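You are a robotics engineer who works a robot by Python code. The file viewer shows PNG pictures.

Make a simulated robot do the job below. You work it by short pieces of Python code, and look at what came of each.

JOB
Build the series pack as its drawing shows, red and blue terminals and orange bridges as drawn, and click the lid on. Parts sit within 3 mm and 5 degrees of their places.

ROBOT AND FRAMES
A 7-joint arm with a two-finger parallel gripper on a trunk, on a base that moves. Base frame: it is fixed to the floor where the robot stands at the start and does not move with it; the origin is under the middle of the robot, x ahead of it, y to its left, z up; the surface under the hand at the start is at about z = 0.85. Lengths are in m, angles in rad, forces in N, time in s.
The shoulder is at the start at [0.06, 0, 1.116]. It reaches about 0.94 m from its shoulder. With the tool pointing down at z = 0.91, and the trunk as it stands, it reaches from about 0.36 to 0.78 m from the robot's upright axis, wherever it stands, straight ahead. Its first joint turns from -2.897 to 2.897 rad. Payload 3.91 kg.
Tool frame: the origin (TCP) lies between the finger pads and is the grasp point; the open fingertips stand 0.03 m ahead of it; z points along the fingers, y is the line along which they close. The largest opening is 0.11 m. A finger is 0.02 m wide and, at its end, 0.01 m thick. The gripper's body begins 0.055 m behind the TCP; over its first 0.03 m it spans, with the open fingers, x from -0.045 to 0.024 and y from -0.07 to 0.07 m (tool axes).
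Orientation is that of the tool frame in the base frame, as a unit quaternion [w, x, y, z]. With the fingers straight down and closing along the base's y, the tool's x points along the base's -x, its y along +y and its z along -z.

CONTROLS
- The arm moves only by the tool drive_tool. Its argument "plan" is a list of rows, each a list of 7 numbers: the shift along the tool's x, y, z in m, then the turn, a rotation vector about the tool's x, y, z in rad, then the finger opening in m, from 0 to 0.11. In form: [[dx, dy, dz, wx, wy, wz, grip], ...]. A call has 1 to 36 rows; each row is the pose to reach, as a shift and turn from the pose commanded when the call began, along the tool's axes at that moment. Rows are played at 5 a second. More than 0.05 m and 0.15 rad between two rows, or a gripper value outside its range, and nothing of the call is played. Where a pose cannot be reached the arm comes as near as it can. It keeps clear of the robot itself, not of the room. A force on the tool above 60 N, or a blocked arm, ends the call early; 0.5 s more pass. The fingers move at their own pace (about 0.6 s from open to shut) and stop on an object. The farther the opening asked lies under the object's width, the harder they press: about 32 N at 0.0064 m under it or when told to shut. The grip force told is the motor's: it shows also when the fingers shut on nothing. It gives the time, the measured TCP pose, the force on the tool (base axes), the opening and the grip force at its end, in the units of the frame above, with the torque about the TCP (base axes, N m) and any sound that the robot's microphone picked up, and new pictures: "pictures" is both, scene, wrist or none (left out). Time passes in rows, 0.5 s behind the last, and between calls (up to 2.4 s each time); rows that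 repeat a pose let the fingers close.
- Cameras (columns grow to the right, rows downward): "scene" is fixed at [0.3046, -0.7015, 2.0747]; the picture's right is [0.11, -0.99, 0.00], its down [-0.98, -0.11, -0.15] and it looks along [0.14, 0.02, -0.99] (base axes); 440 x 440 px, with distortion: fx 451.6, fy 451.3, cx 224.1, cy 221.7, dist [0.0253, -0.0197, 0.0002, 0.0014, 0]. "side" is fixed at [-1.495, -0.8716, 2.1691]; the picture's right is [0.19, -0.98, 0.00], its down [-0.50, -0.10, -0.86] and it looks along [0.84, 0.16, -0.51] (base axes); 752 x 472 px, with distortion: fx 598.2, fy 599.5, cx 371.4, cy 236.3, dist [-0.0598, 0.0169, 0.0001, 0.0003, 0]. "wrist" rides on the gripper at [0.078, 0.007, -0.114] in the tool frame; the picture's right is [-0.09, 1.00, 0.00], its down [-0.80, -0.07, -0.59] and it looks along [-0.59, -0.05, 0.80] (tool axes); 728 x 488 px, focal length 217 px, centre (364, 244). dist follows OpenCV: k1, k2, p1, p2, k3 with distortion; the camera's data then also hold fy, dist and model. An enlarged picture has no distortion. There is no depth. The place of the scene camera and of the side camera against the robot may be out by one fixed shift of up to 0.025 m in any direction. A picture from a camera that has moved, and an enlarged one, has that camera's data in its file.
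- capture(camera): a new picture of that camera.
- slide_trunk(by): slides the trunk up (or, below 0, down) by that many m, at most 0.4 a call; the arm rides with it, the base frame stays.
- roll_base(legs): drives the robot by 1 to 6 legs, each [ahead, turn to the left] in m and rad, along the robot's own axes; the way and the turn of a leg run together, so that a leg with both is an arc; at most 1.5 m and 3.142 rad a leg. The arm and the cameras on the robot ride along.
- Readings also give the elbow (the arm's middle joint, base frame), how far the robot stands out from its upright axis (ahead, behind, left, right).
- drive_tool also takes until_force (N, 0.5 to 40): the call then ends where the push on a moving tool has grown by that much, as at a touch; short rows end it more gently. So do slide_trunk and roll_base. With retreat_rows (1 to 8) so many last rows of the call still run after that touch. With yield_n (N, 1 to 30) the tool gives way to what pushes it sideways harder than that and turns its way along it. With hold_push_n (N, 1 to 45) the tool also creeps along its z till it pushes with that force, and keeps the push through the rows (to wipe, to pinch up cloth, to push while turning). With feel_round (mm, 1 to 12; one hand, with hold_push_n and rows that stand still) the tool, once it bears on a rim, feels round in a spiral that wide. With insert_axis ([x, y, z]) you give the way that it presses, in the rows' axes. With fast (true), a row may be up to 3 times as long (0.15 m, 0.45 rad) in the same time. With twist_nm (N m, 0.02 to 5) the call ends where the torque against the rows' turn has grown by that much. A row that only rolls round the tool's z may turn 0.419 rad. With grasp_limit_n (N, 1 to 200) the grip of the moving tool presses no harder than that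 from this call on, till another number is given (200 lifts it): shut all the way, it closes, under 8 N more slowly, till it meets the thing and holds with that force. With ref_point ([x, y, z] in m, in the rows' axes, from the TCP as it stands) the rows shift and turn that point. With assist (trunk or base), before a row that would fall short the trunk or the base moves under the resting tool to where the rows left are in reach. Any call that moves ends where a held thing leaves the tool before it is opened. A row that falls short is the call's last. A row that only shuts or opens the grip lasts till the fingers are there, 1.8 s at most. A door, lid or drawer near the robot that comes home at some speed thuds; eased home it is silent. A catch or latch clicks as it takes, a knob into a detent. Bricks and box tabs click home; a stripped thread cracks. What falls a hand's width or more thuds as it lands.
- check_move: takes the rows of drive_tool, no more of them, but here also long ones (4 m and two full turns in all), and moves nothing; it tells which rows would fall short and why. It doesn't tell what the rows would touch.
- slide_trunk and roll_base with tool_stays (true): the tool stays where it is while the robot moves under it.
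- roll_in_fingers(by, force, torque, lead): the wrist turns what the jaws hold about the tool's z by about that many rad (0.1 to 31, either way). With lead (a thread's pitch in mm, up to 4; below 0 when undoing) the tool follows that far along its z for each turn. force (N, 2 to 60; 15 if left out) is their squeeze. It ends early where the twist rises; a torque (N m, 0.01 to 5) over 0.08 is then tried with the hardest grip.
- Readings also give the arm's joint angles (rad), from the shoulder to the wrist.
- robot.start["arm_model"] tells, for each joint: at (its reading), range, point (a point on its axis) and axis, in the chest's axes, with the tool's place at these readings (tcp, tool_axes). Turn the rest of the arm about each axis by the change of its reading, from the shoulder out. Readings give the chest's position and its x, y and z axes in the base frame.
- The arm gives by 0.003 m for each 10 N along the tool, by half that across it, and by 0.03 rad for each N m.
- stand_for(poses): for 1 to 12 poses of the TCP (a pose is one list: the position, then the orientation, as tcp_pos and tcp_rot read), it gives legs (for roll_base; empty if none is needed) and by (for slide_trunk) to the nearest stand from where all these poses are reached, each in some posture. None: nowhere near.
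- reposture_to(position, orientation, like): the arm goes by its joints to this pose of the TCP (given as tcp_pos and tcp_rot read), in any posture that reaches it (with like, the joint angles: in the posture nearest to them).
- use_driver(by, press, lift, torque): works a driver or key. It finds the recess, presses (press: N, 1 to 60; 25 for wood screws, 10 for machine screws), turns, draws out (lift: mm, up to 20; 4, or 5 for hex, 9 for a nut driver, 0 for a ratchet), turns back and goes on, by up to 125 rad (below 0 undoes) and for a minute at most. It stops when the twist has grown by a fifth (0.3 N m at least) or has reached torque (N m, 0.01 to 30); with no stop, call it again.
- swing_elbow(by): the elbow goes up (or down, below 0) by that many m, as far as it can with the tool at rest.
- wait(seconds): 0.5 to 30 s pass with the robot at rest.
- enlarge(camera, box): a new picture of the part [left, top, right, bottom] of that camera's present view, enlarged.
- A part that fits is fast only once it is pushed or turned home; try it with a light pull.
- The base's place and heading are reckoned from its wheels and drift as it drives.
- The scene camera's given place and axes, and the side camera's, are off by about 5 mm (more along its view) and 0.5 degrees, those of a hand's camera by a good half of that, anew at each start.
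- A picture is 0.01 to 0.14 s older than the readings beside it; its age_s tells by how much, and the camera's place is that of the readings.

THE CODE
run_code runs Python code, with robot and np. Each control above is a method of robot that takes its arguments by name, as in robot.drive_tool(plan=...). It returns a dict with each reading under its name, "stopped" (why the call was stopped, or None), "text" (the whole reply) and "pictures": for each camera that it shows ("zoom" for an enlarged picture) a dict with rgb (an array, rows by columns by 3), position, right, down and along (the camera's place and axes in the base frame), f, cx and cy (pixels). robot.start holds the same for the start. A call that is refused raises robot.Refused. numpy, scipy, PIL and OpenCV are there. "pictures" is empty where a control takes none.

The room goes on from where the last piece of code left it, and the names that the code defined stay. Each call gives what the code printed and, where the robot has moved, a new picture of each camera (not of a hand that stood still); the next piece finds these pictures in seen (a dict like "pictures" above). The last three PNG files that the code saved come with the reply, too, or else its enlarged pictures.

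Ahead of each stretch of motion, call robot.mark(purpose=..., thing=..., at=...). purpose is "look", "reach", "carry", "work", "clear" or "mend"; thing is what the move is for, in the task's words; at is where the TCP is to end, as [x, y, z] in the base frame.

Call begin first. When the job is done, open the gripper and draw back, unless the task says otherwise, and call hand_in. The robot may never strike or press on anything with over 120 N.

Request:
begin()

```text
The code runs in /workdir/runs/start0.
t: 0.0
tcp_pos: [0.4612, 0.1301, 1.1523]
tcp_rot: [-0.001, 0.0, 1.0, 0.0]
contact_force: [0.1, -0.6, 0.9]
moment: [-0.01, 0.01, 0.02]
finger_gap: 0.1101
finger_force: 0.2
joint angles: [-0.578, 0.155, -0.293, 1.906, 0.051, 1.089, 0.265]
elbow: [0.1444, 0.0411, 1.4858]
trunk travel left (down, up): [-0.561, 0.049]
robot x, y, heading: [-0.003, -0.0021, 0.001]
stands out: [0.511, 0.25, 0.258, 0.258]
chest position: [-0.0005, 0.0004, 1.1158]
chest axes: [[1.0, 0.0, 0.0], [0.0, 1.0, -0.0001], [0.0, 0.0001, 1.0]]
at 0 s; pictures: scene, wrist, side
```

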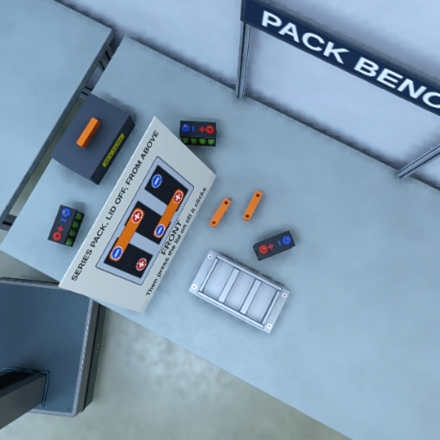

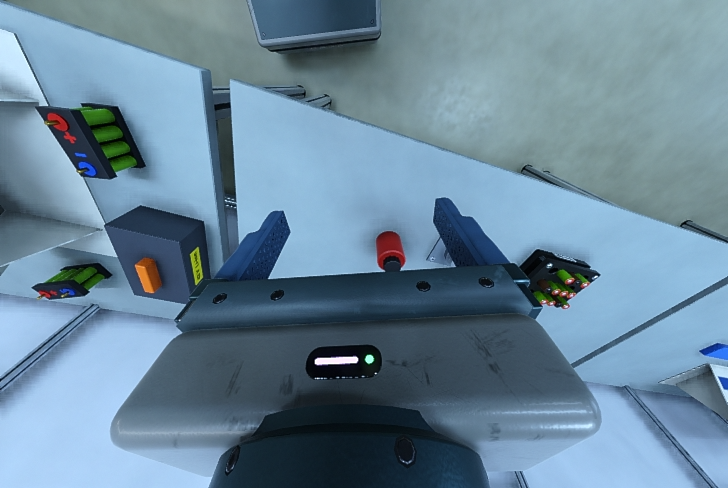

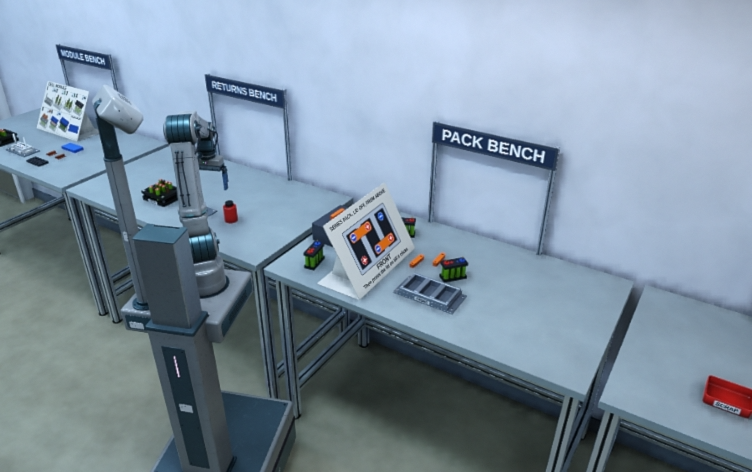

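```python
from PIL import Image
import cv2
print(robot.start.keys())
for k,v in robot.start['pictures'].items():
    print(k,{a:(b if a!='rgb' else b.shape) for a,b in v.items()})
print(robot.start['arm_model'])
def save(p,name):
    Image.fromarray(p['rgb']).save(name)
z=robot.enlarge(camera='scene',box=[50,110,230,320]); save(z['pictures']['zoom'],'a.png'); print({a:(b if a!='rgb' else b.shape) for a,b in z['pictures']['zoom'].items()})
z=robot.enlarge(camera='scene',box=[170,180,320,340]); save(z['pictures']['zoom'],'b.png')
z=robot.enlarge(camera='side',box=[290,170,490,330]); save(z['pictures']['zoom'],'c.png')
```

```text
dict_keys(['stopped', 'text', 't', 'tcp_pos', 'tcp_rot', 'contact_force', 'moment', 'finger_gap', 'finger_force', 'joint angles', 'elbow', 'trunk travel left (down, up)', 'robot x, y, heading', 'stands out', 'chest position', 'chest axes', 'pictures', 'arm_model'])
scene {'position': array([ 0.3046, -0.7015,  2.0747]), 'right': array([ 0.108 , -0.9941,  0.    ]), 'down': array([-0.9836, -0.1069, -0.1453]), 'along': array([ 0.1444,  0.0157, -0.9894]), 'f': 451.6, 'cx': 224.1, 'cy': 221.7, 'fy': 451.3, 'dist': array([ 0.0253, -0.0197,  0.0002,  0.0014,  0.    ]), 'model': 'radial', 'age_s': 0.032, 'rgb': (440, 440, 3)}
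wrist {'position': array([0.3821, 0.1357, 1.2665]), 'right': array([ 8.790e-02,  9.961e-01, -4.000e-04]), 'down': array([ 0.8002, -0.0704,  0.5957]), 'along': array([ 0.5934, -0.0527, -0.8032]), 'f': 216.9, 'cx': 364.0, 'cy': 244.0, 'age_s': 0.026, 'rgb': (488, 728, 3)}
side {'position': array([-1.495 , -0.8716,  2.1691]), 'right': array([ 0.1889, -0.982 ,  0.    ]), 'down': array([-0.5023, -0.0966, -0.8593]), 'along': array([ 0.8438,  0.1623, -0.5115]), 'f': 598.2, 'cx': 371.4, 'cy': 236.3, 'fy': 599.5, 'dist': array([-0.0598,  0.0169,  0.0001,  0.0003,  0.    ]), 'model': 'radial', 'age_s': 0.028, 'rgb': (472, 752, 3)}
{'at': [-0.57858, 0.15464, -0.29374, 1.90538, 0.05061, 1.08874, 0.26459], 'range': [[-2.86234, 2.86234], [-1.46608, 2.05949], [-2.56563, 2.56563], [0.03491, 2.56563], [-2.86234, 2.86234], [-2.00713, 2.00713], [-3.00197, 3.00197]], 'point': [[0.06, -0.0001, -0.1599], [0.06, -0.0001, 0.0001], [0.0747, 0.0095, 0.1127], [0.1449, 0.0422, 0.37], [0.257, 0.0746, 0.3515], [0.4606, 0.1298, 0.2411], [0.4606, 0.1298, 0.1711]], 'axis': [[0.0, 0.0001, -1.0], [-0.5468, 0.8372, 0.0001], [0.1289, 0.0841, 0.9881], [-0.2838, 0.9578, -0.0445], [0.8551, 0.2319, -0.4636], [-0.2615, 0.9652, 0.0003], [-0.0001, 0.0003, -1.0]], 'slides': [False, False, False, False, False, False, False], 'tcp': [0.4606, 0.1298, 0.0361], 'tool_axes': [[-1.0, 0.0001, 0.0001], [0.0001, 1.0, 0.0003], [-0.0001, 0.0003, -1.0]]}
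{'position': array([ 0.3046, -0.7015,  2.0747]), 'right': array([ 0.108 , -0.9941,  0.    ]), 'down': array([-0.9836, -0.1069, -0.1453]), 'along': array([ 0.1444,  0.0157, -0.9894]), 'f': 946.8, 'cx': 395.9, 'cy': 234.0, 'age_s': 0.032, 'rgb': (440, 440, 3)}
at 0 s; pictures: a.png, b.png, c.png
```

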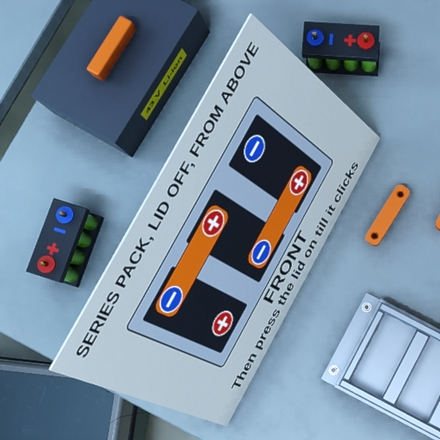

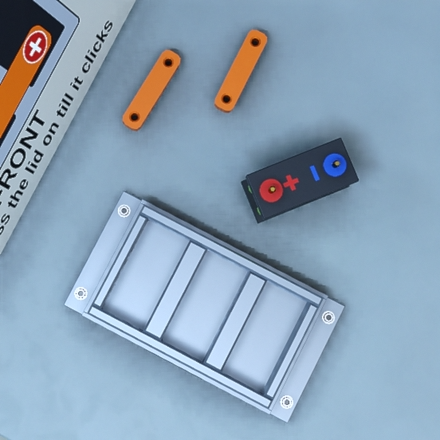

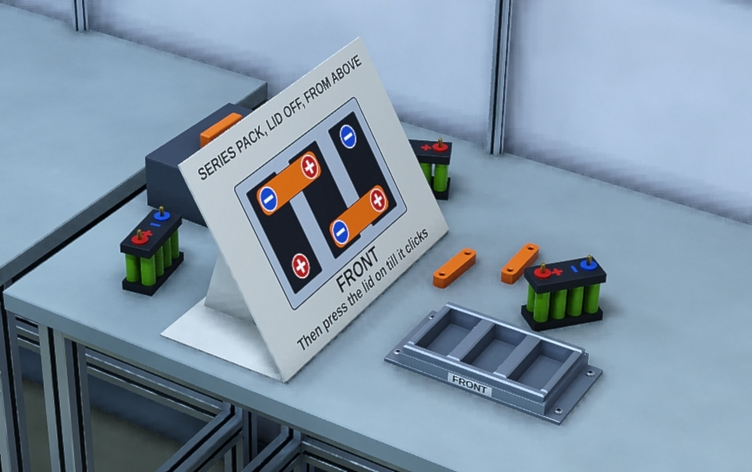

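```python
Z={}
def zoom(cam,box,name):
    z=robot.enlarge(camera=cam,box=box)['pictures']['zoom']; Z[name]=z; save(z,name+'.png'); return z
zoom('side',[385,265,475,322],'s_tray')
zoom('side',[400,240,480,290],'s_br')
zoom('side',[295,190,395,280],'s_lid')
for k,z in Z.items(): print(k,z['f'],z['cx'],z['cy'],z['rgb'].shape)
```

```text
s_tray 4940.2 -109.2 -236.9 (472, 752, 3)
s_br 5605.7 -268.1 -33.1 (472, 752, 3)
s_lid 3135.4 514.3 242.5 (472, 752, 3)
at 0 s; pictures: s_tray.png, s_br.png, s_lid.png
```

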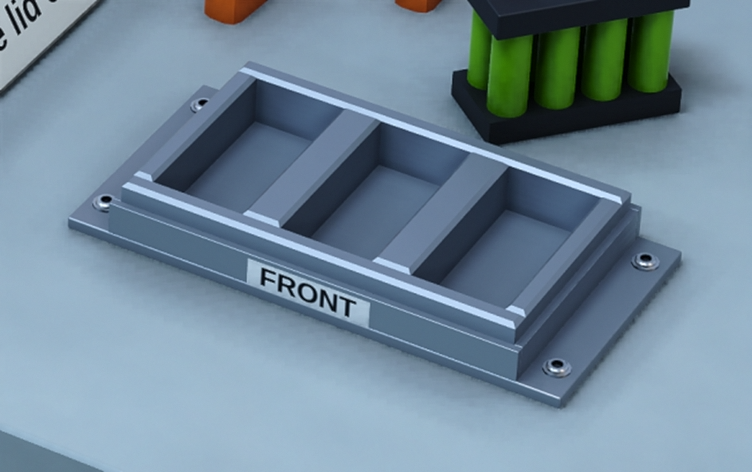

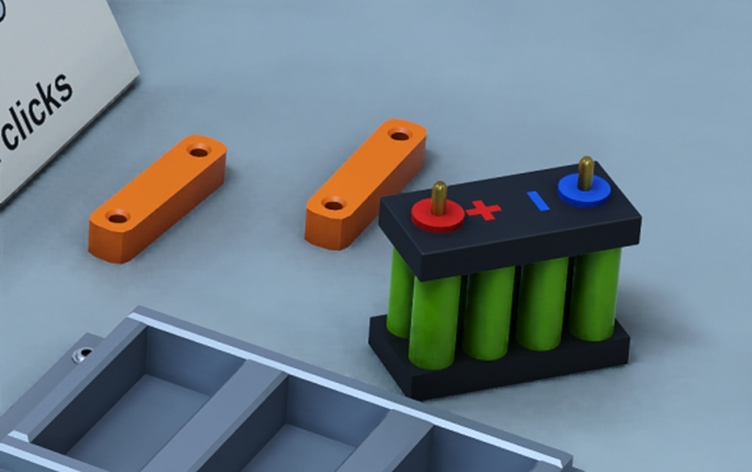

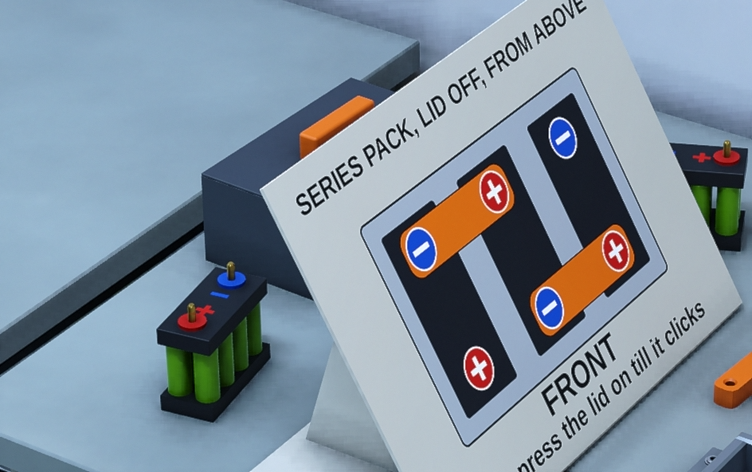

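```python
zoom('scene',[185,235,295,345],'t_tray')
zoom('scene',[200,175,274,249],'t_br')
zoom('scene',[238,210,312,284],'t_m1')
for k,z in Z.items(): print(k,z['f'],z['cx'],z['cy'],z['rgb'].shape)
```

```text
s_tray 4940.2 -109.2 -236.9 (472, 752, 3)
s_br 5605.7 -268.1 -33.1 (472, 752, 3)
s_lid 3135.4 514.3 242.5 (472, 752, 3)
t_tray 1808.6 156.4 -53.3 (440, 440, 3)
t_br 2684.1 143.5 277.8 (440, 440, 3)
t_m1 2684.1 -81.9 69.6 (440, 440, 3)
at 0 s; pictures: t_tray.png, t_br.png, t_m1.png
```

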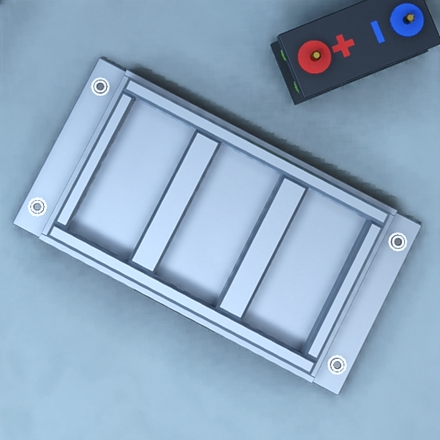

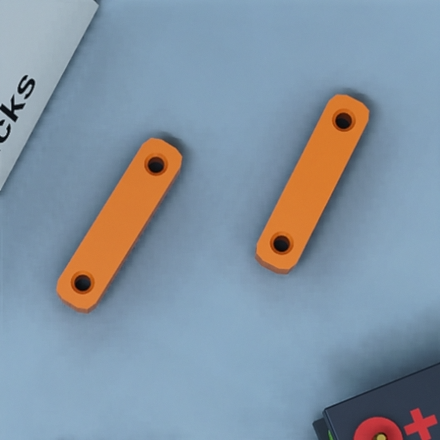

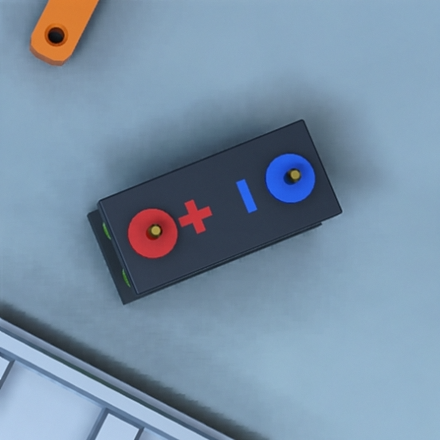

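```python
zoom('scene',[42,88,142,188],'t_lid')
zoom('scene',[160,96,234,170],'t_m2')
zoom('scene',[30,188,104,262],'t_m3')
for k,z in Z.items(): print(k,z['f'],z['cx'],z['cy'],z['rgb'].shape)
```

```text
s_tray 4940.2 -109.2 -236.9 (472, 752, 3)
s_br 5605.7 -268.1 -33.1 (472, 752, 3)
s_lid 3135.4 514.3 242.5 (472, 752, 3)
t_tray 1808.6 156.4 -53.3 (440, 440, 3)
t_br 2684.1 143.5 277.8 (440, 440, 3)
t_m1 2684.1 -81.9 69.6 (440, 440, 3)
t_lid 1990.0 801.1 588.2 (440, 440, 3)
t_m2 2687.0 381.2 747.3 (440, 440, 3)
t_m3 2687.0 1153.2 200.5 (440, 440, 3)
at 0 s; pictures: t_lid.png, t_m2.png, t_m3.png
```

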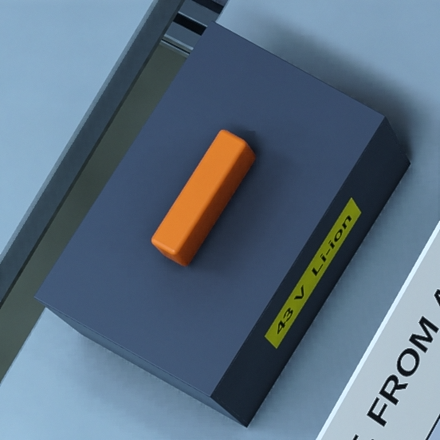

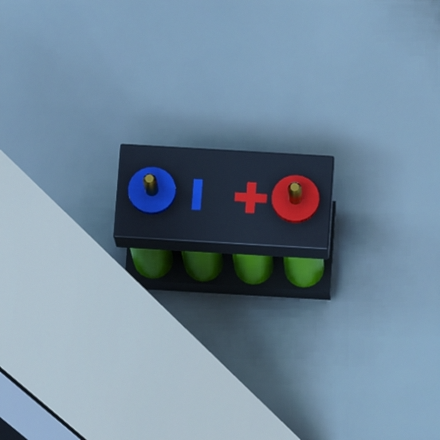

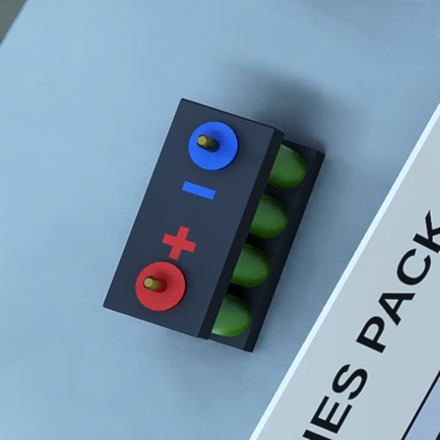

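```python
np.set_printoptions(precision=4,suppress=True,linewidth=160)
def ray(p,u,v):
    if 'dist' in p:
        K=np.array([[p['f'],0,p['cx']],[0,p.get('fy',p['f']),p['cy']],[0,0,1]])
        x,y=cv2.undistortPoints(np.array([[[u,v]]],float),K,np.array(p['dist'],float))[0,0]
    else:
        x=(u-p['cx'])/p['f']; y=(v-p['cy'])/p.get('fy',p['f'])
    d=np.array(p['along'])+x*np.array(p['right'])+y*np.array(p['down'])
    return np.array(p['position'],float),d/np.linalg.norm(d)
def onz(p,u,v,z):
    o,d=ray(p,u,v); return o+d*(z-o[2])/d[2]
def tri(*obs):
    A=np.zeros((3,3));b=np.zeros(3);rs=[]
    for p,u,v in obs:
        o,d=ray(p,u,v);M=np.eye(3)-np.outer(d,d);A+=M;b+=M@o;rs.append((o,M))
    X=np.linalg.solve(A,b)
    return X,[round(float(np.linalg.norm(M@(X-o))),4) for o,M in rs]
def proj(p,X):
    X=np.atleast_2d(X)-np.array(p['position']);z=X@np.array(p['along'])
    x=X@np.array(p['right'])/z;y=X@np.array(p['down'])/z
    if 'dist' in p:
        k1,k2,p1,p2,k3=p['dist'];r2=x*x+y*y;s=1+k1*r2+k2*r2**2
        x,y=x*s+2*p1*x*y+p2*(r2+2*x*x),y*s+p1*(r2+2*y*y)+2*p2*x*y
    return np.stack([p['cx']+p['f']*x,p['cy']+p.get('fy',p['f'])*y],1)
pts={
'm1 red pin':[('t_m1',155.5,230.5),('s_br',439,184)],
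'm1 blue pin':[('t_m1',295,174.5),('s_br',586,159)],
'm1 red disc':[('t_m1',152.5,233),('s_br',438,211)],
'm1 blue disc':[('t_m1',290.5,178),('s_br',584,187)],
'm1 top c1':[('t_m1',102,200),('s_br',380,197)],
'm1 top c2':[('t_m1',139,293),('s_br',421,254)],
'm1 top c3':[('t_m1',342,212),('s_br',641,217)],
'm1 top c4':[('t_m1',303,120),('s_br',595,161)],
'm1 bot c2':[('t_m1',124,305),('s_br',412,399)],
'b1 h near':[('t_br',82,282),('s_br',117.5,217)],
'b1 h far':[('t_br',156,165),('s_br',198.5,151)],
'b2 h near':[('t_br',281,243),('s_br',333,204)],
'b2 h far':[('t_br',343.5,120.5),('s_br',399.5,134)],
'tray screw FL':[('t_tray',37,207),('s_tray',105,200)],
'tray screw BL':[('t_tray',100,87),('s_tray',202,102)],
'tray screw BR':[('t_tray',398,242),('s_tray',646,259)],
'tray screw FR':[('t_tray',337,365),('s_tray',557,365)],
'tray plate FR':[('t_tray',338,395),('s_tray',561,402)],
'tray plate FL':[('t_tray',14,223),('s_tray',69,221)],
'tray plate BR':[('t_tray',423,223),('s_tray',681,251)],
'm3 red pin':[('t_m3',148,283.5),('s_lid',191.5,305)],
'm3 blue pin':[('t_m3',201,141),('s_lid',231,263)],
'm2 red pin':[('t_m2',294,187),('s_lid',727,142)],
'lid top FL':[('t_lid',35,297),('s_lid',202,174)],
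'lid top BL':[('t_lid',212,21),('s_lid',351,78)],
'lid handle FL':[('t_lid',151,242),('s_lid',300,134)],
}
for k,o in pts.items():
    print(k,*tri(*[(Z[n],u,v) for n,u,v in o]))
S=robot.start['pictures']
for k,o in {'board TL':[(59,287),(310,225)],'board TR':[(155,117),(385,182)],'board BR':[(216,176),(415,247)],'board BL':[(143,313),(359,300)],'table FL':[(0,246),(264,268)],'table BL':[(126,36),(350,203)]}.items():
    print(k,*tri((S['scene'],*o[0]),(S['side'],*o[1])))
```

```text
m1 red pin [ 0.4124 -0.7921  0.9438] [0.0015, 0.0015]
m1 blue pin [ 0.4425 -0.8487  0.9435] [0.0017, 0.0017]
m1 red disc [ 0.4124 -0.7922  0.9308] [0.0018, 0.0018]
m1 blue disc [ 0.4424 -0.8488  0.93  ] [0.0018, 0.0018]
m1 top c1 [ 0.4245 -0.7688  0.927 ] [0.001, 0.001]
m1 top c2 [ 0.3866 -0.7886  0.9265] [0.0011, 0.0011]
m1 top c3 [ 0.4307 -0.8727  0.926 ] [0.0018, 0.0018]
m1 top c4 [ 0.4684 -0.8522  0.9265] [0.0016, 0.0016]
m1 bot c2 [ 0.3855 -0.7885  0.8567] [0.002, 0.002]
b1 h near [ 0.4756 -0.6564  0.8705] [0.0016, 0.0016]
b1 h far [ 0.5328 -0.6839  0.8708] [0.0015, 0.0015]
b2 h near [ 0.5032 -0.7445  0.87  ] [0.0017, 0.0017]
b2 h far [ 0.5627 -0.7672  0.8706] [0.0017, 0.0017]
tray screw FL [ 0.2995 -0.6235  0.8636] [0.001, 0.001]
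tray screw BL [ 0.383  -0.6561  0.8646] [0.001, 0.001]
tray screw BR [ 0.3027 -0.8644  0.8619] [0.0018, 0.0018]
tray screw FR [ 0.219  -0.8316  0.8618] [0.0017, 0.0017]
tray plate FR [ 0.1996 -0.8348  0.8572] [0.0019, 0.0019]
tray plate FL [ 0.2874 -0.6092  0.8587] [0.001, 0.001]
tray plate BR [ 0.3168 -0.8798  0.8582] [0.0013, 0.0013]
m3 red pin [ 0.3882 -0.2662  0.9469] [0.0007, 0.0007]
m3 blue pin [ 0.4508 -0.2791  0.9474] [0.0009, 0.0009]
m2 red pin [ 0.7122 -0.6203  0.9451] [0.0015, 0.0015]
lid top FL [ 0.5944 -0.2158  0.9378] [0.0005, 0.0005]
lid top BL [ 0.7753 -0.2942  0.9384] [0.0007, 0.0007]
lid handle FL [ 0.6275 -0.2885  0.9639] [0.0007, 0.0007]
board TL [ 0.2671 -0.3333  1.1161] [0.0225, 0.0225]
board TR [ 0.6584 -0.5117  1.1244] [0.0016, 0.0016]
board BR [ 0.6052 -0.6489  0.8652] [0.0025, 0.0025]
board BL [ 0.2166 -0.4959  0.8572] [0.0005, 0.0005]
table FL [ 0.3513 -0.086   0.8553] [0.0017, 0.0017]
table BL [ 1.012  -0.3068  0.821 ] [0.0232, 0.0232]
at 0 s; pictures: none, as the robot has not moved
```

```python
zoom('side',[100,250,450,470],'s_base')
zoom('side',[90,90,330,340],'s_rob')
zoom('side',[160,105,260,205],'s_hand')
```

```text
at 0 s; pictures: s_base.png, s_rob.png, s_hand.png
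```

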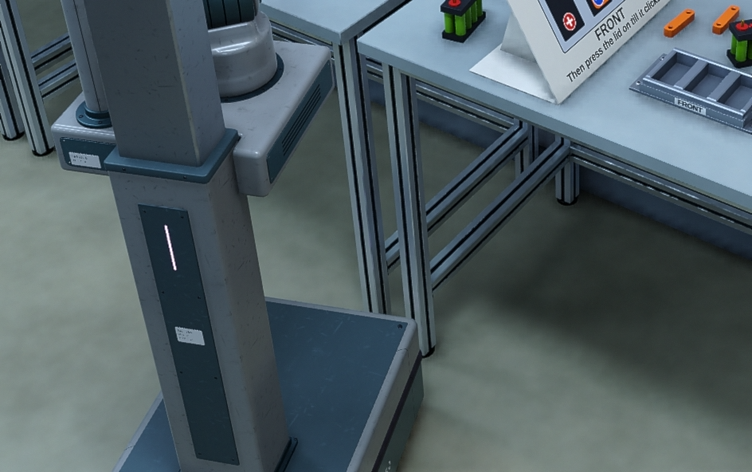

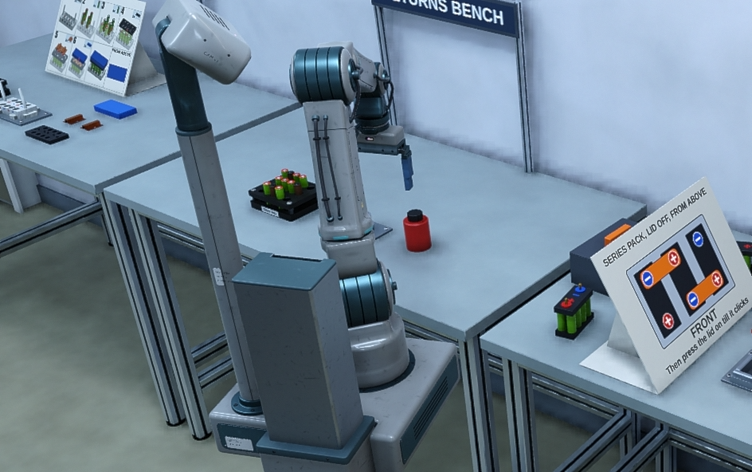

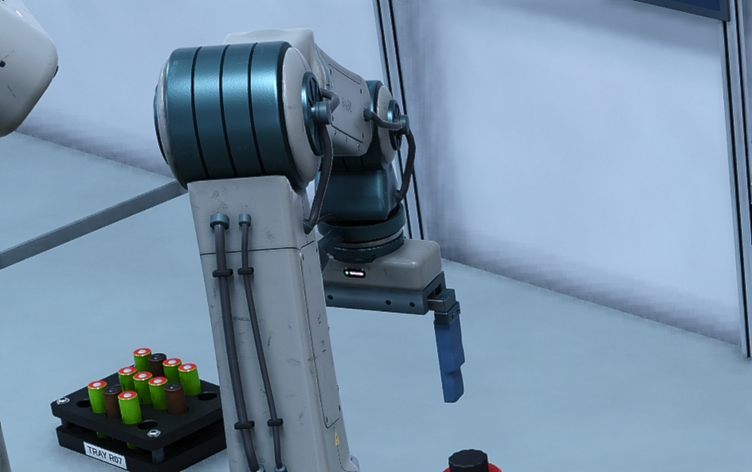

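```python
zoom('scene',[0,260,180,440],'t_base')
zoom('scene',[130,95,240,205],'t_edge')
zoom('side',[300,170,430,310],'s_board')
```

```text
at 0 s; pictures: t_base.png, t_edge.png, s_board.png
```

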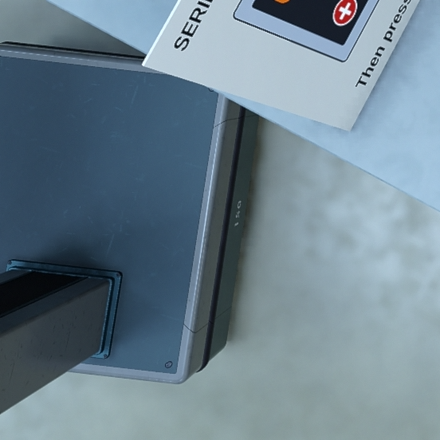

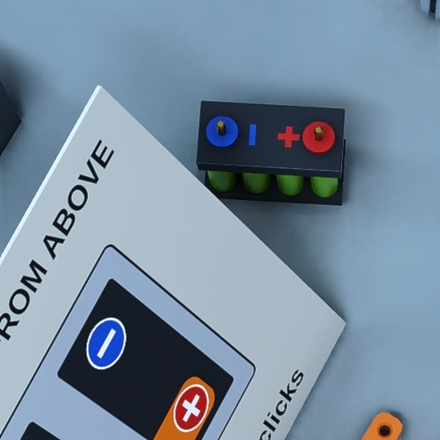

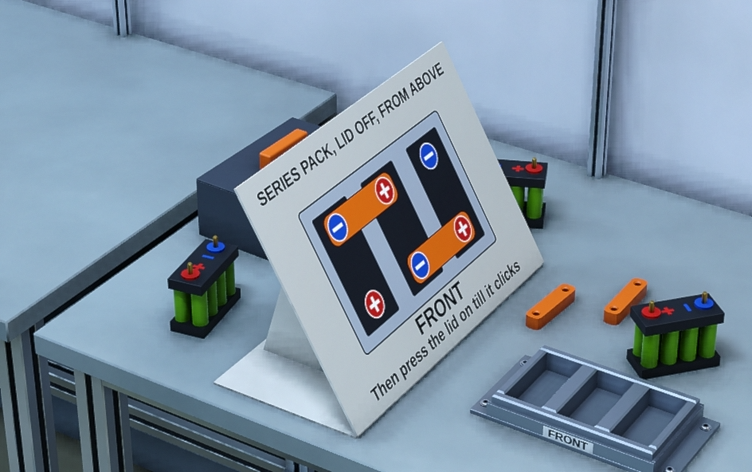

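```python
th=np.radians(-21.2); D=np.array([np.cos(th),np.sin(th),0]); U=np.array([np.sin(th),-np.cos(th),0]); UP=np.array([0,0,1.])
def bench(X): X=np.array(X); return np.array([X@U,X@D,X[2]])
def frombench(u,d,z): return u*U+d*D+z*UP
for k,o in {'board TL':[('t_base',142,64),('s_board',234,189)],'board TR':[('t_edge',99,86),('s_board',441,41)],'board BR':[('t_edge',346,322),('s_board',544,264)],'board BL':[('t_base',350,130),('s_board',358,437)]}.items():
    X,e=tri(*[(Z[n],u,v) for n,u,v in o]); print(k,X,e,bench(X))
for k,o in pts.items():
    print(k,bench(tri(*[(Z[n],u,v) for n,u,v in o])[0]))
print('leg foot',onz(Z['s_base'],428,355,0.005),bench(onz(Z['s_base'],428,355,0.005)))
print('leg top',onz(Z['s_base'],400,72,0.82),bench(onz(Z['s_base'],400,72,0.82)))
print('table FL',bench(onz(Z['s_board'],33,334,0.857)), 'FR',bench(onz(S['side'],585,398,0.857)),'BR',bench(onz(S['side'],634,281,0.857)))
print('front edge',bench(onz(Z['t_base'],440,211,0.857)),bench(onz(Z['t_base'],38,0,0.857)))
for z in (0.2,0.25,0.3): print(z,'base rear right',onz(Z['t_base'],185,383,z),'front',onz(Z['t_base'],100,52,z),'front right (side)',onz(Z['s_base'],417,320,z),'wrist',onz(S['wrist'],380,33,z),onz(S['wrist'],260,45,z))
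for z in (0.88,0.92,0.96): print(z,'chest FR',onz(Z['s_base'],333,46,z),'RR',onz(Z['s_base'],265,157,z),'RL',onz(Z['s_base'],50,130,z))
print('sign post',tri((S['scene'],240,97),(S['side'],431,221)), bench(onz(S['scene'],240,97,.857)), bench(onz(S['scene'],400,176,.857)))
print(proj(Z['s_hand'],np.array([[0.4612,0.1301-0.06,1.1223],[0.4612,0.1301-0.06,1.1523]])))
```

```text
board TL [ 0.2715 -0.3572  1.1203] [0.0003, 0.0003] [0.2348 0.3823 1.1203]
board TR [ 0.66   -0.5096  1.1224] [0.0005, 0.0005] [0.2364 0.7997 1.1224]
board BR [ 0.6086 -0.649   0.8559] [0.0017, 0.0017] [0.385  0.8021 0.8559]
board BL [ 0.217  -0.4976  0.8578] [0.0013, 0.0013] [0.3854 0.3823 0.8578]
m1 red pin [0.5894 0.6709 0.9438]
m1 blue pin [0.6313 0.7195 0.9435]
m1 red disc [0.5895 0.671  0.9308]
m1 blue disc [0.6314 0.7194 0.93  ]
m1 top c1 [0.5633 0.6738 0.927 ]
m1 top c2 [0.5954 0.6456 0.9265]
m1 top c3 [0.6578 0.7171 0.926 ]
m1 top c4 [0.6251 0.7449 0.9265]
m1 bot c2 [0.5957 0.6446 0.8567]
b1 h near [0.44   0.6808 0.8705]
b1 h far [0.445  0.744  0.8708]
b2 h near [0.5121 0.7384 0.87  ]
b2 h far [0.5118 0.802  0.8706]
tray screw FL [0.473  0.5047 0.8636]
tray screw BL [0.4732 0.5943 0.8646]
tray screw BR [0.6964 0.5948 0.8619]
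tray screw FR [0.6961 0.5049 0.8618]
tray plate FR [0.7061 0.488  0.8572]
tray plate FL [0.464  0.4883 0.8587]
tray plate BR [0.7057 0.6135 0.8582]
m3 red pin [0.1078 0.4582 0.9469]
m3 blue pin [0.0972 0.5212 0.9474]
m2 red pin [0.3207 0.8883 0.9451]
lid top FL [-0.0138  0.6322  0.9378]
lid top BL [-0.0061  0.8293  0.9384]
lid handle FL [0.0421 0.6893 0.9639]
leg foot [ 0.3707 -0.1602  0.005 ] [0.0153 0.4035 0.005 ]
leg top [ 0.3084 -0.179   0.82  ] [0.0554 0.3523 0.82  ]
table FL [-0.0432  0.3493  0.857 ] FR [1.2188 0.3315 0.857 ] BR [1.2168 1.0414 0.857 ]
front edge [0.5105 0.3515 0.857 ] [0.0126 0.3467 0.857 ]
0.2 base rear right [-0.2551 -0.175   0.2   ] front [0.2516 0.0488 0.2   ] front right (side) [ 0.2891 -0.174   0.2   ] wrist [0.2444 0.2045 0.2   ] [ 0.2376 -0.2323  0.2   ]
0.25 base rear right [-0.2402 -0.1891  0.25  ] front [0.253  0.0287 0.25  ] front right (side) [ 0.2438 -0.1917  0.25  ] wrist [0.2508 0.2013 0.25  ] [ 0.2443 -0.2151  0.25  ]
0.3 base rear right [-0.2253 -0.2031  0.3   ] front [0.2544 0.0087 0.3   ] front right (side) [ 0.1985 -0.2094  0.3   ] wrist [0.2573 0.1981 0.3   ] [ 0.2511 -0.1978  0.3   ]
0.88 chest FR [ 0.2834 -0.0645  0.88  ] RR [-0.038  -0.0704  0.88  ] RL [-0.0393  0.3068  0.88  ]
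0.92 chest FR [ 0.2282 -0.0895  0.92  ] RR [-0.0832 -0.0952  0.92  ] RL [-0.0845  0.2702  0.92  ]
0.96 chest FR [ 0.173  -0.1146  0.96  ] RR [-0.1284 -0.1201  0.96  ] RL [-0.1297  0.2336  0.96  ]
sign post (array([ 0.8403, -0.6907,  0.863 ]), [0.0025, 0.0025]) [0.3369 1.0345 0.857 ] [0.8327 1.0322 0.857 ]
[[472.2917 409.8099]
 [467.9184 377.4896]]
at 0 s; pictures: none, as the robot has not moved
```

```python
zoom('wrist',[25,95,160,185],'w_m3')
zoom('wrist',[25,200,215,320],'w_lid')
zoom('wrist',[190,170,550,350],'w_fing')
```

```text
at 0 s; pictures: w_m3.png, w_lid.png, w_fing.png
```

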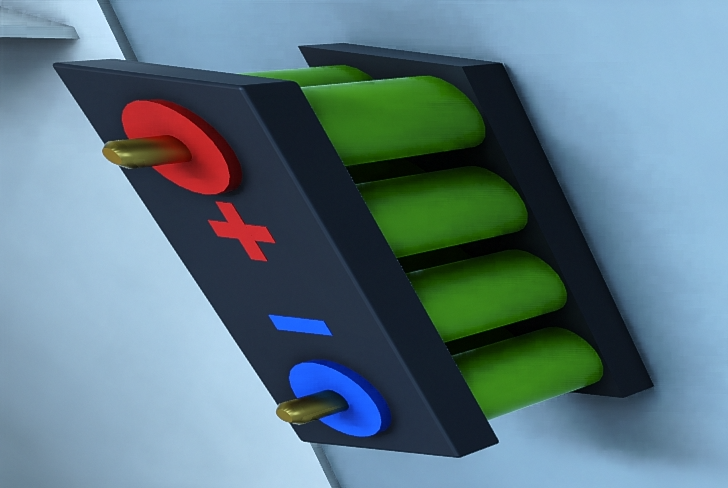

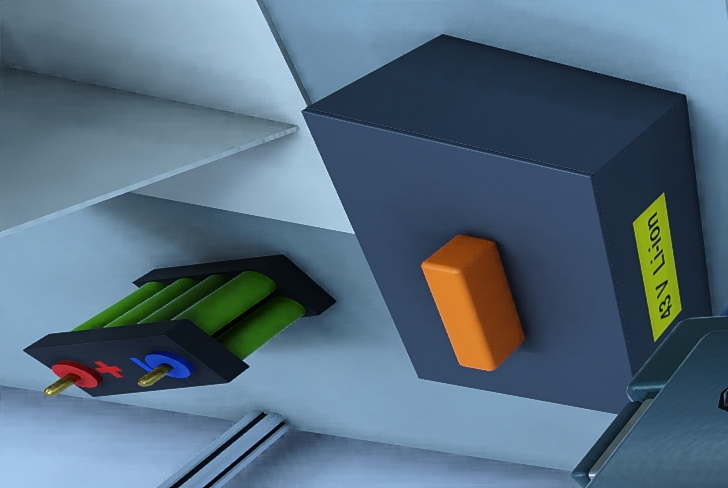

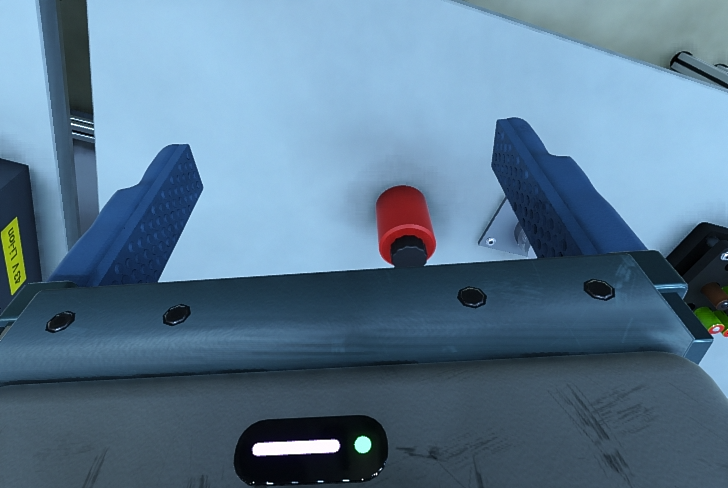

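```python
from scipy.spatial.transform import Rotation as Rot
from scipy.optimize import least_squares
def q2R(q): return Rot.from_quat([q[1],q[2],q[3],q[0]]).as_matrix()
def R2q(R): q=Rot.from_matrix(R).as_quat(); return [q[3],q[0],q[1],q[2]]
wobs={'m3 red pin':('w_m3',110,153),'m3 blue pin':('w_m3',283,412),'m2 red pin':('w_lid',47,393),'lid top FL':('w_lid',592,175),'lid handle FL':('w_lid',461,270)}
for k,(n,u,v) in wobs.items():
    X=tri(*[(Z[a],b,c) for a,b,c in pts[k]])[0]
    o,d=ray(Z[n],u,v); r=(o+d*((X-o)@d))-X
    print(k,X,'shift perp',r,'dir',d,'at z-7mm',onz(Z[n],u,v,X[2]-0.007)-X)
R0=q2R(robot.start['tcp_rot']);P0=np.array(robot.start['tcp_pos'])
def tool_on(p,u,v,axis,val,P=P0,R=R0):
    o,d=ray(p,u,v);o=R.T@(o-P);d=R.T@d;return o+d*(val-o[axis])/d[axis]
for uv in [(188,144),(203,186),(497,120),(491,164),(170,145),(516,118)]: print('tip',tool_on(Z['w_fing'],*uv,2,0.03))
for uv in [(137,185),(118,190),(50,280),(548,155),(570,157),(648,248)]: print('finger side',tool_on(Z['w_fing'],*uv,0,0.01))
for uv in [(628,253),(697,340),(38,292)]: print('teal',tool_on(Z['w_fing'],*uv,0,0.02),tool_on(Z['w_fing'],*uv,0,0.024))
for uv in [(112,430),(600,410),(180,337),(530,317),(120,447),(595,432)]: print('grey',tool_on(S['wrist'],*uv,0,0.024),tool_on(S['wrist'],*uv,0,0.03))
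print('rib tip',bench(onz(Z['w_lid'],298,128,0.853)))
```

```text
m3 red pin [ 0.3882 -0.2662  0.9469] shift perp [-0.001  -0.0052  0.0068] dir [ 0.0098 -0.7929 -0.6092] at z-7mm [-0.0008 -0.0232 -0.007 ]
m3 blue pin [ 0.4508 -0.2791  0.9474] shift perp [-0.0036 -0.0051  0.0061] dir [ 0.1233 -0.7956 -0.5931] at z-7mm [-0.0009 -0.0227 -0.007 ]
m2 red pin [ 0.7122 -0.6203  0.9451] shift perp [-0.0084 -0.0058  0.0054] dir [ 0.3634 -0.8605 -0.357 ] at z-7mm [ 0.0042 -0.0356 -0.007 ]
lid top FL [ 0.5944 -0.2158  0.9378] shift perp [-0.0075 -0.0087  0.005 ] dir [ 0.3894 -0.685  -0.6157] at z-7mm [ 0.0001 -0.0221 -0.007 ]
lid handle FL [ 0.6275 -0.2885  0.9639] shift perp [-0.0072 -0.0063  0.0033] dir [ 0.4135 -0.7475 -0.5198] at z-7mm [ 0.0009 -0.021  -0.007 ]
tip [ 0.0086 -0.0611  0.03  ]
tip [-0.0099 -0.061   0.03  ]
tip [0.0083 0.0509 0.03  ]
tip [-0.0098  0.0506  0.03  ]
tip [ 0.0088 -0.0678  0.03  ]
tip [0.0085 0.0575 0.03  ]
finger side [ 0.01   -0.0683  0.0014]
finger side [ 0.01   -0.0735 -0.0008]
finger side [ 0.01   -0.0732 -0.0395]
finger side [0.01   0.058  0.0007]
finger side [ 0.01    0.0636 -0.0014]
finger side [ 0.01    0.0647 -0.0416]
teal [ 0.02    0.052  -0.0531] [ 0.024   0.0489 -0.0572]
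teal [ 0.02    0.0525 -0.0726] [ 0.024   0.0494 -0.0754]
teal [ 0.02   -0.0625 -0.0535] [ 0.024  -0.0579 -0.0576]
grey [ 0.024  -0.0541 -0.1004] [ 0.03   -0.0476 -0.1019]
grey [ 0.024   0.0471 -0.0994] [ 0.03    0.0426 -0.101 ]
grey [ 0.024  -0.0539 -0.0791] [ 0.03   -0.0474 -0.0828]
grey [ 0.024   0.0464 -0.0783] [ 0.03    0.0419 -0.0822]
grey [ 0.024  -0.0495 -0.1032] [ 0.03   -0.0435 -0.1044]
grey [ 0.024   0.0435 -0.1026] [ 0.03    0.0394 -0.1039]
rib tip [0.2294 0.7279 0.853 ]
at 0 s; pictures: none, as the robot has not moved
```

```python
SH=np.array([0,-0.017,-0.007])
m3c=np.array([0.4195,-0.2727,0.93])+SH
robot.mark(purpose='reach',thing='battery module left of the drawing',at=[float(m3c[0]),float(m3c[1]),0.93])
r=robot.slide_trunk(by=0.045); print(r['text'])
if r['stopped'] is None and r['tcp_pos'][2]>1.19:
    r=robot.roll_base(legs=[[0,-1.941],[0.275,0],[0.2278,1.571]]); print(r['text'])
```

```text
t: 1.2
tcp_pos: [0.4611, 0.1301, 1.197]
tcp_rot: [-0.001, 0.0, 1.0, 0.0]
contact_force: [0.2, 0.7, -0.5]
moment: [-0.02, -0.02, -0.01]
finger_gap: 0.1101
finger_force: 0.1
joint angles: [-0.572, 0.155, -0.286, 1.906, 0.049, 1.089, 0.267]
elbow: [0.1421, 0.0404, 1.5317]
trunk travel left (down, up): [-0.606, 0.004]
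robot x, y, heading: [-0.003, -0.0021, 0.001]
stands out: [0.511, 0.25, 0.258, 0.258]
chest position: [-0.0009, 0.0, 1.1615]
chest axes: [[1.0, 0.0, 0.0], [0.0, 1.0, -0.0001], [0.0, 0.0001, 1.0]]
t: 11.7
tcp_pos: [0.4502, -0.5096, 1.1964]
tcp_rot: [0.0, 0.206, 0.979, 0.0]
contact_force: [0.0, -0.1, 0.0]
moment: [-0.01, -0.02, -0.01]
finger_gap: 0.1101
finger_force: 0.0
joint angles: [-0.571, 0.155, -0.284, 1.906, 0.049, 1.087, 0.265]
elbow: [0.1274, -0.46, 1.5318]
trunk travel left (down, up): [-0.606, 0.004]
robot x, y, heading: [-0.0211, -0.4431, -0.417]
stands out: [0.511, 0.254, 0.258, 0.258]
chest position: [-0.0245, -0.4417, 1.1604]
chest axes: [[0.9149, -0.4037, 0.0002], [0.4037, 0.9149, 0.0], [-0.0002, 0.0001, 1.0]]
cut short: leg 3
at 12 s; pictures: scene, wrist, side
```

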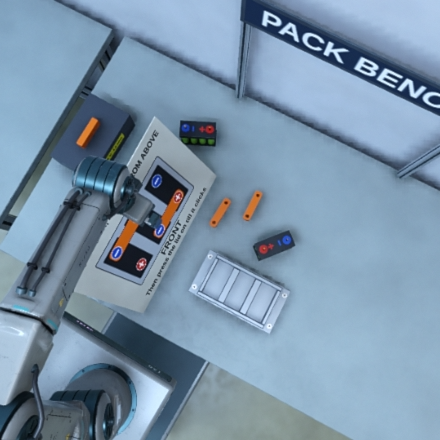

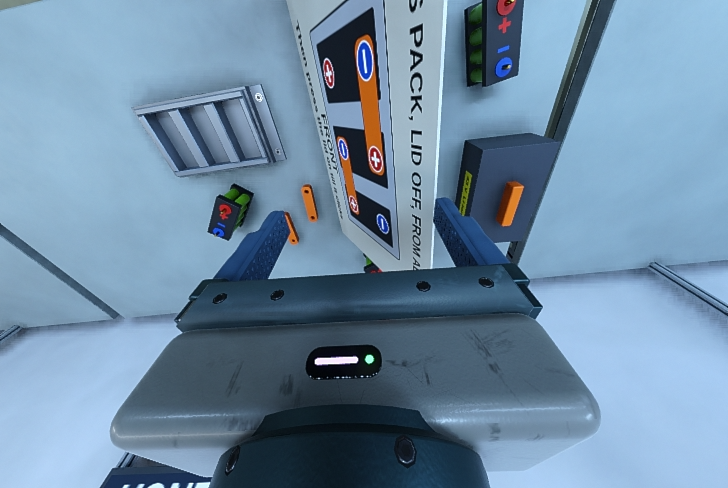

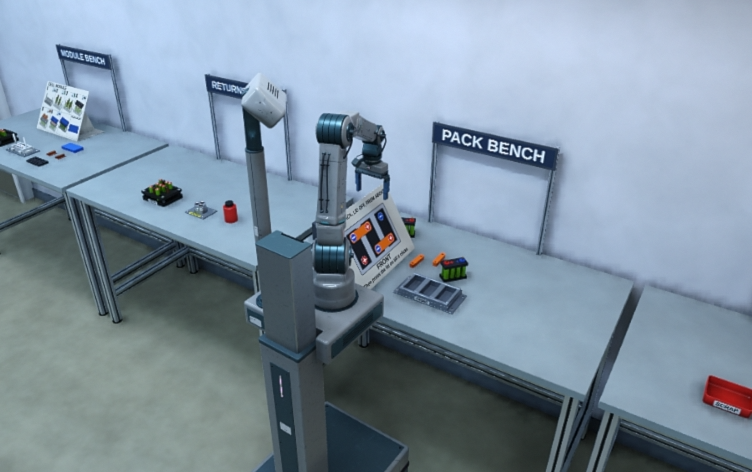

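```python
print(r['stopped'], bench(np.array(r['chest position'])), bench(np.array(r['tcp_pos'])))
st1=r
zoom('wrist',[125,70,305,190],'w1_tray')
zoom('wrist',[195,170,330,260],'w1_m1')
zoom('wrist',[425,0,565,94],'w1_m3')
for n in ['w1_tray','w1_m1','w1_m3']: print({a:b for a,b in Z[n].items() if a!='rgb'})
```

```text
None [0.4207 0.1369 1.1604] [0.3123 0.604  1.1964]
{'position': array([ 0.382 , -0.4718,  1.3106]), 'right': array([0.4828, 0.8758, 0.0005]), 'down': array([ 0.7044, -0.3886,  0.594 ]), 'along': array([ 0.5203, -0.2864, -0.8045]), 'f': 877.1, 'cx': 966.6, 'cy': 705.1, 'age_s': 0.03}
{'position': array([ 0.382 , -0.4718,  1.3106]), 'right': array([0.4828, 0.8758, 0.0005]), 'down': array([ 0.7044, -0.3886,  0.594 ]), 'along': array([ 0.5203, -0.2864, -0.8045]), 'f': 1169.5, 'cx': 911.3, 'cy': 400.4, 'age_s': 0.03}
{'position': array([ 0.382 , -0.4718,  1.3106]), 'right': array([0.4828, 0.8758, 0.0005]), 'down': array([ 0.7044, -0.3886,  0.594 ]), 'along': array([ 0.5203, -0.2864, -0.8045]), 'f': 1125.9, 'cx': -316.1, 'cy': 1266.7, 'age_s': 0.03}
at 12 s; pictures: w1_tray.png, w1_m1.png, w1_m3.png
```

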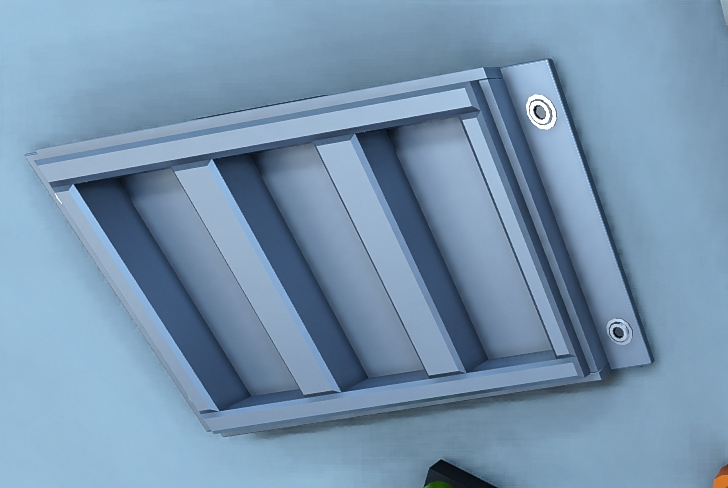

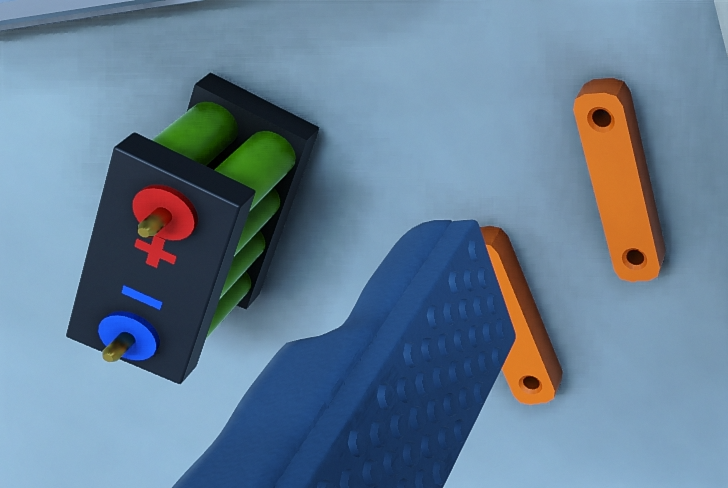

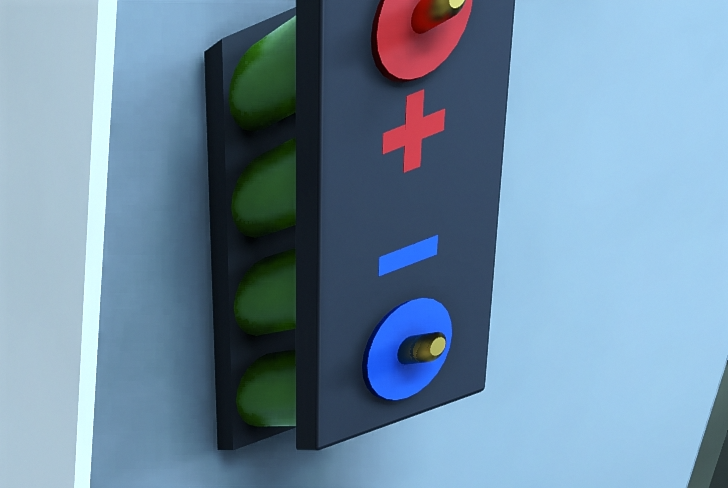

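```python
zoom('wrist',[425,125,595,239],'w1_lid')
zoom('side',[310,130,435,208],'s1_hand')
zoom('scene',[85,160,175,250],'t1_hand')
```

```text
at 12 s; pictures: w1_lid.png, s1_hand.png, t1_hand.png
```

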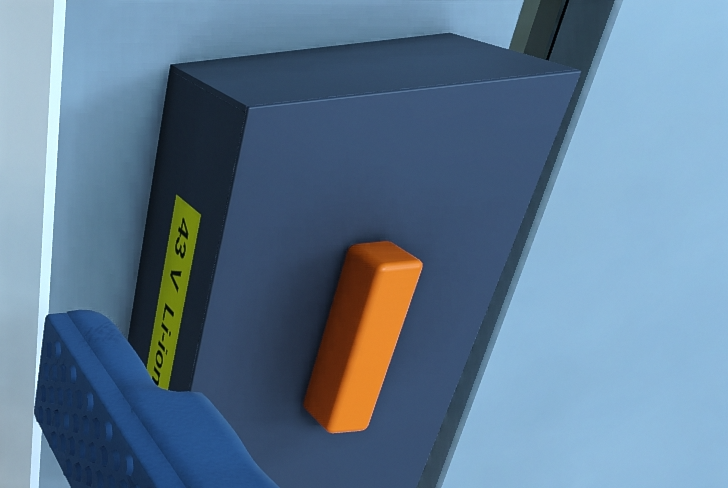

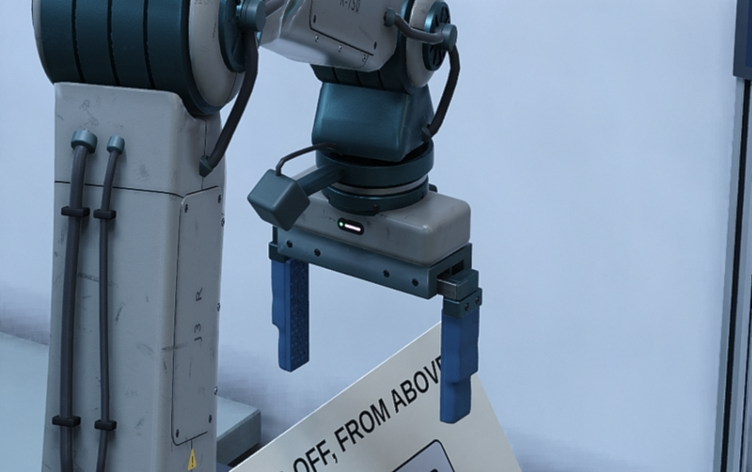

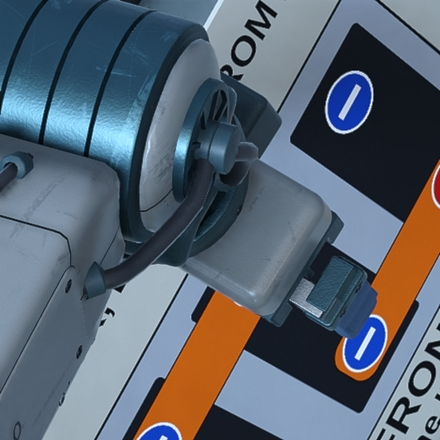

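```python
zoom('wrist',[195,200,355,307],'w_fL')
zoom('wrist',[385,188,545,295],'w_fR')
```

```text
at 12 s; pictures: w_fL.png, w_fR.png
```

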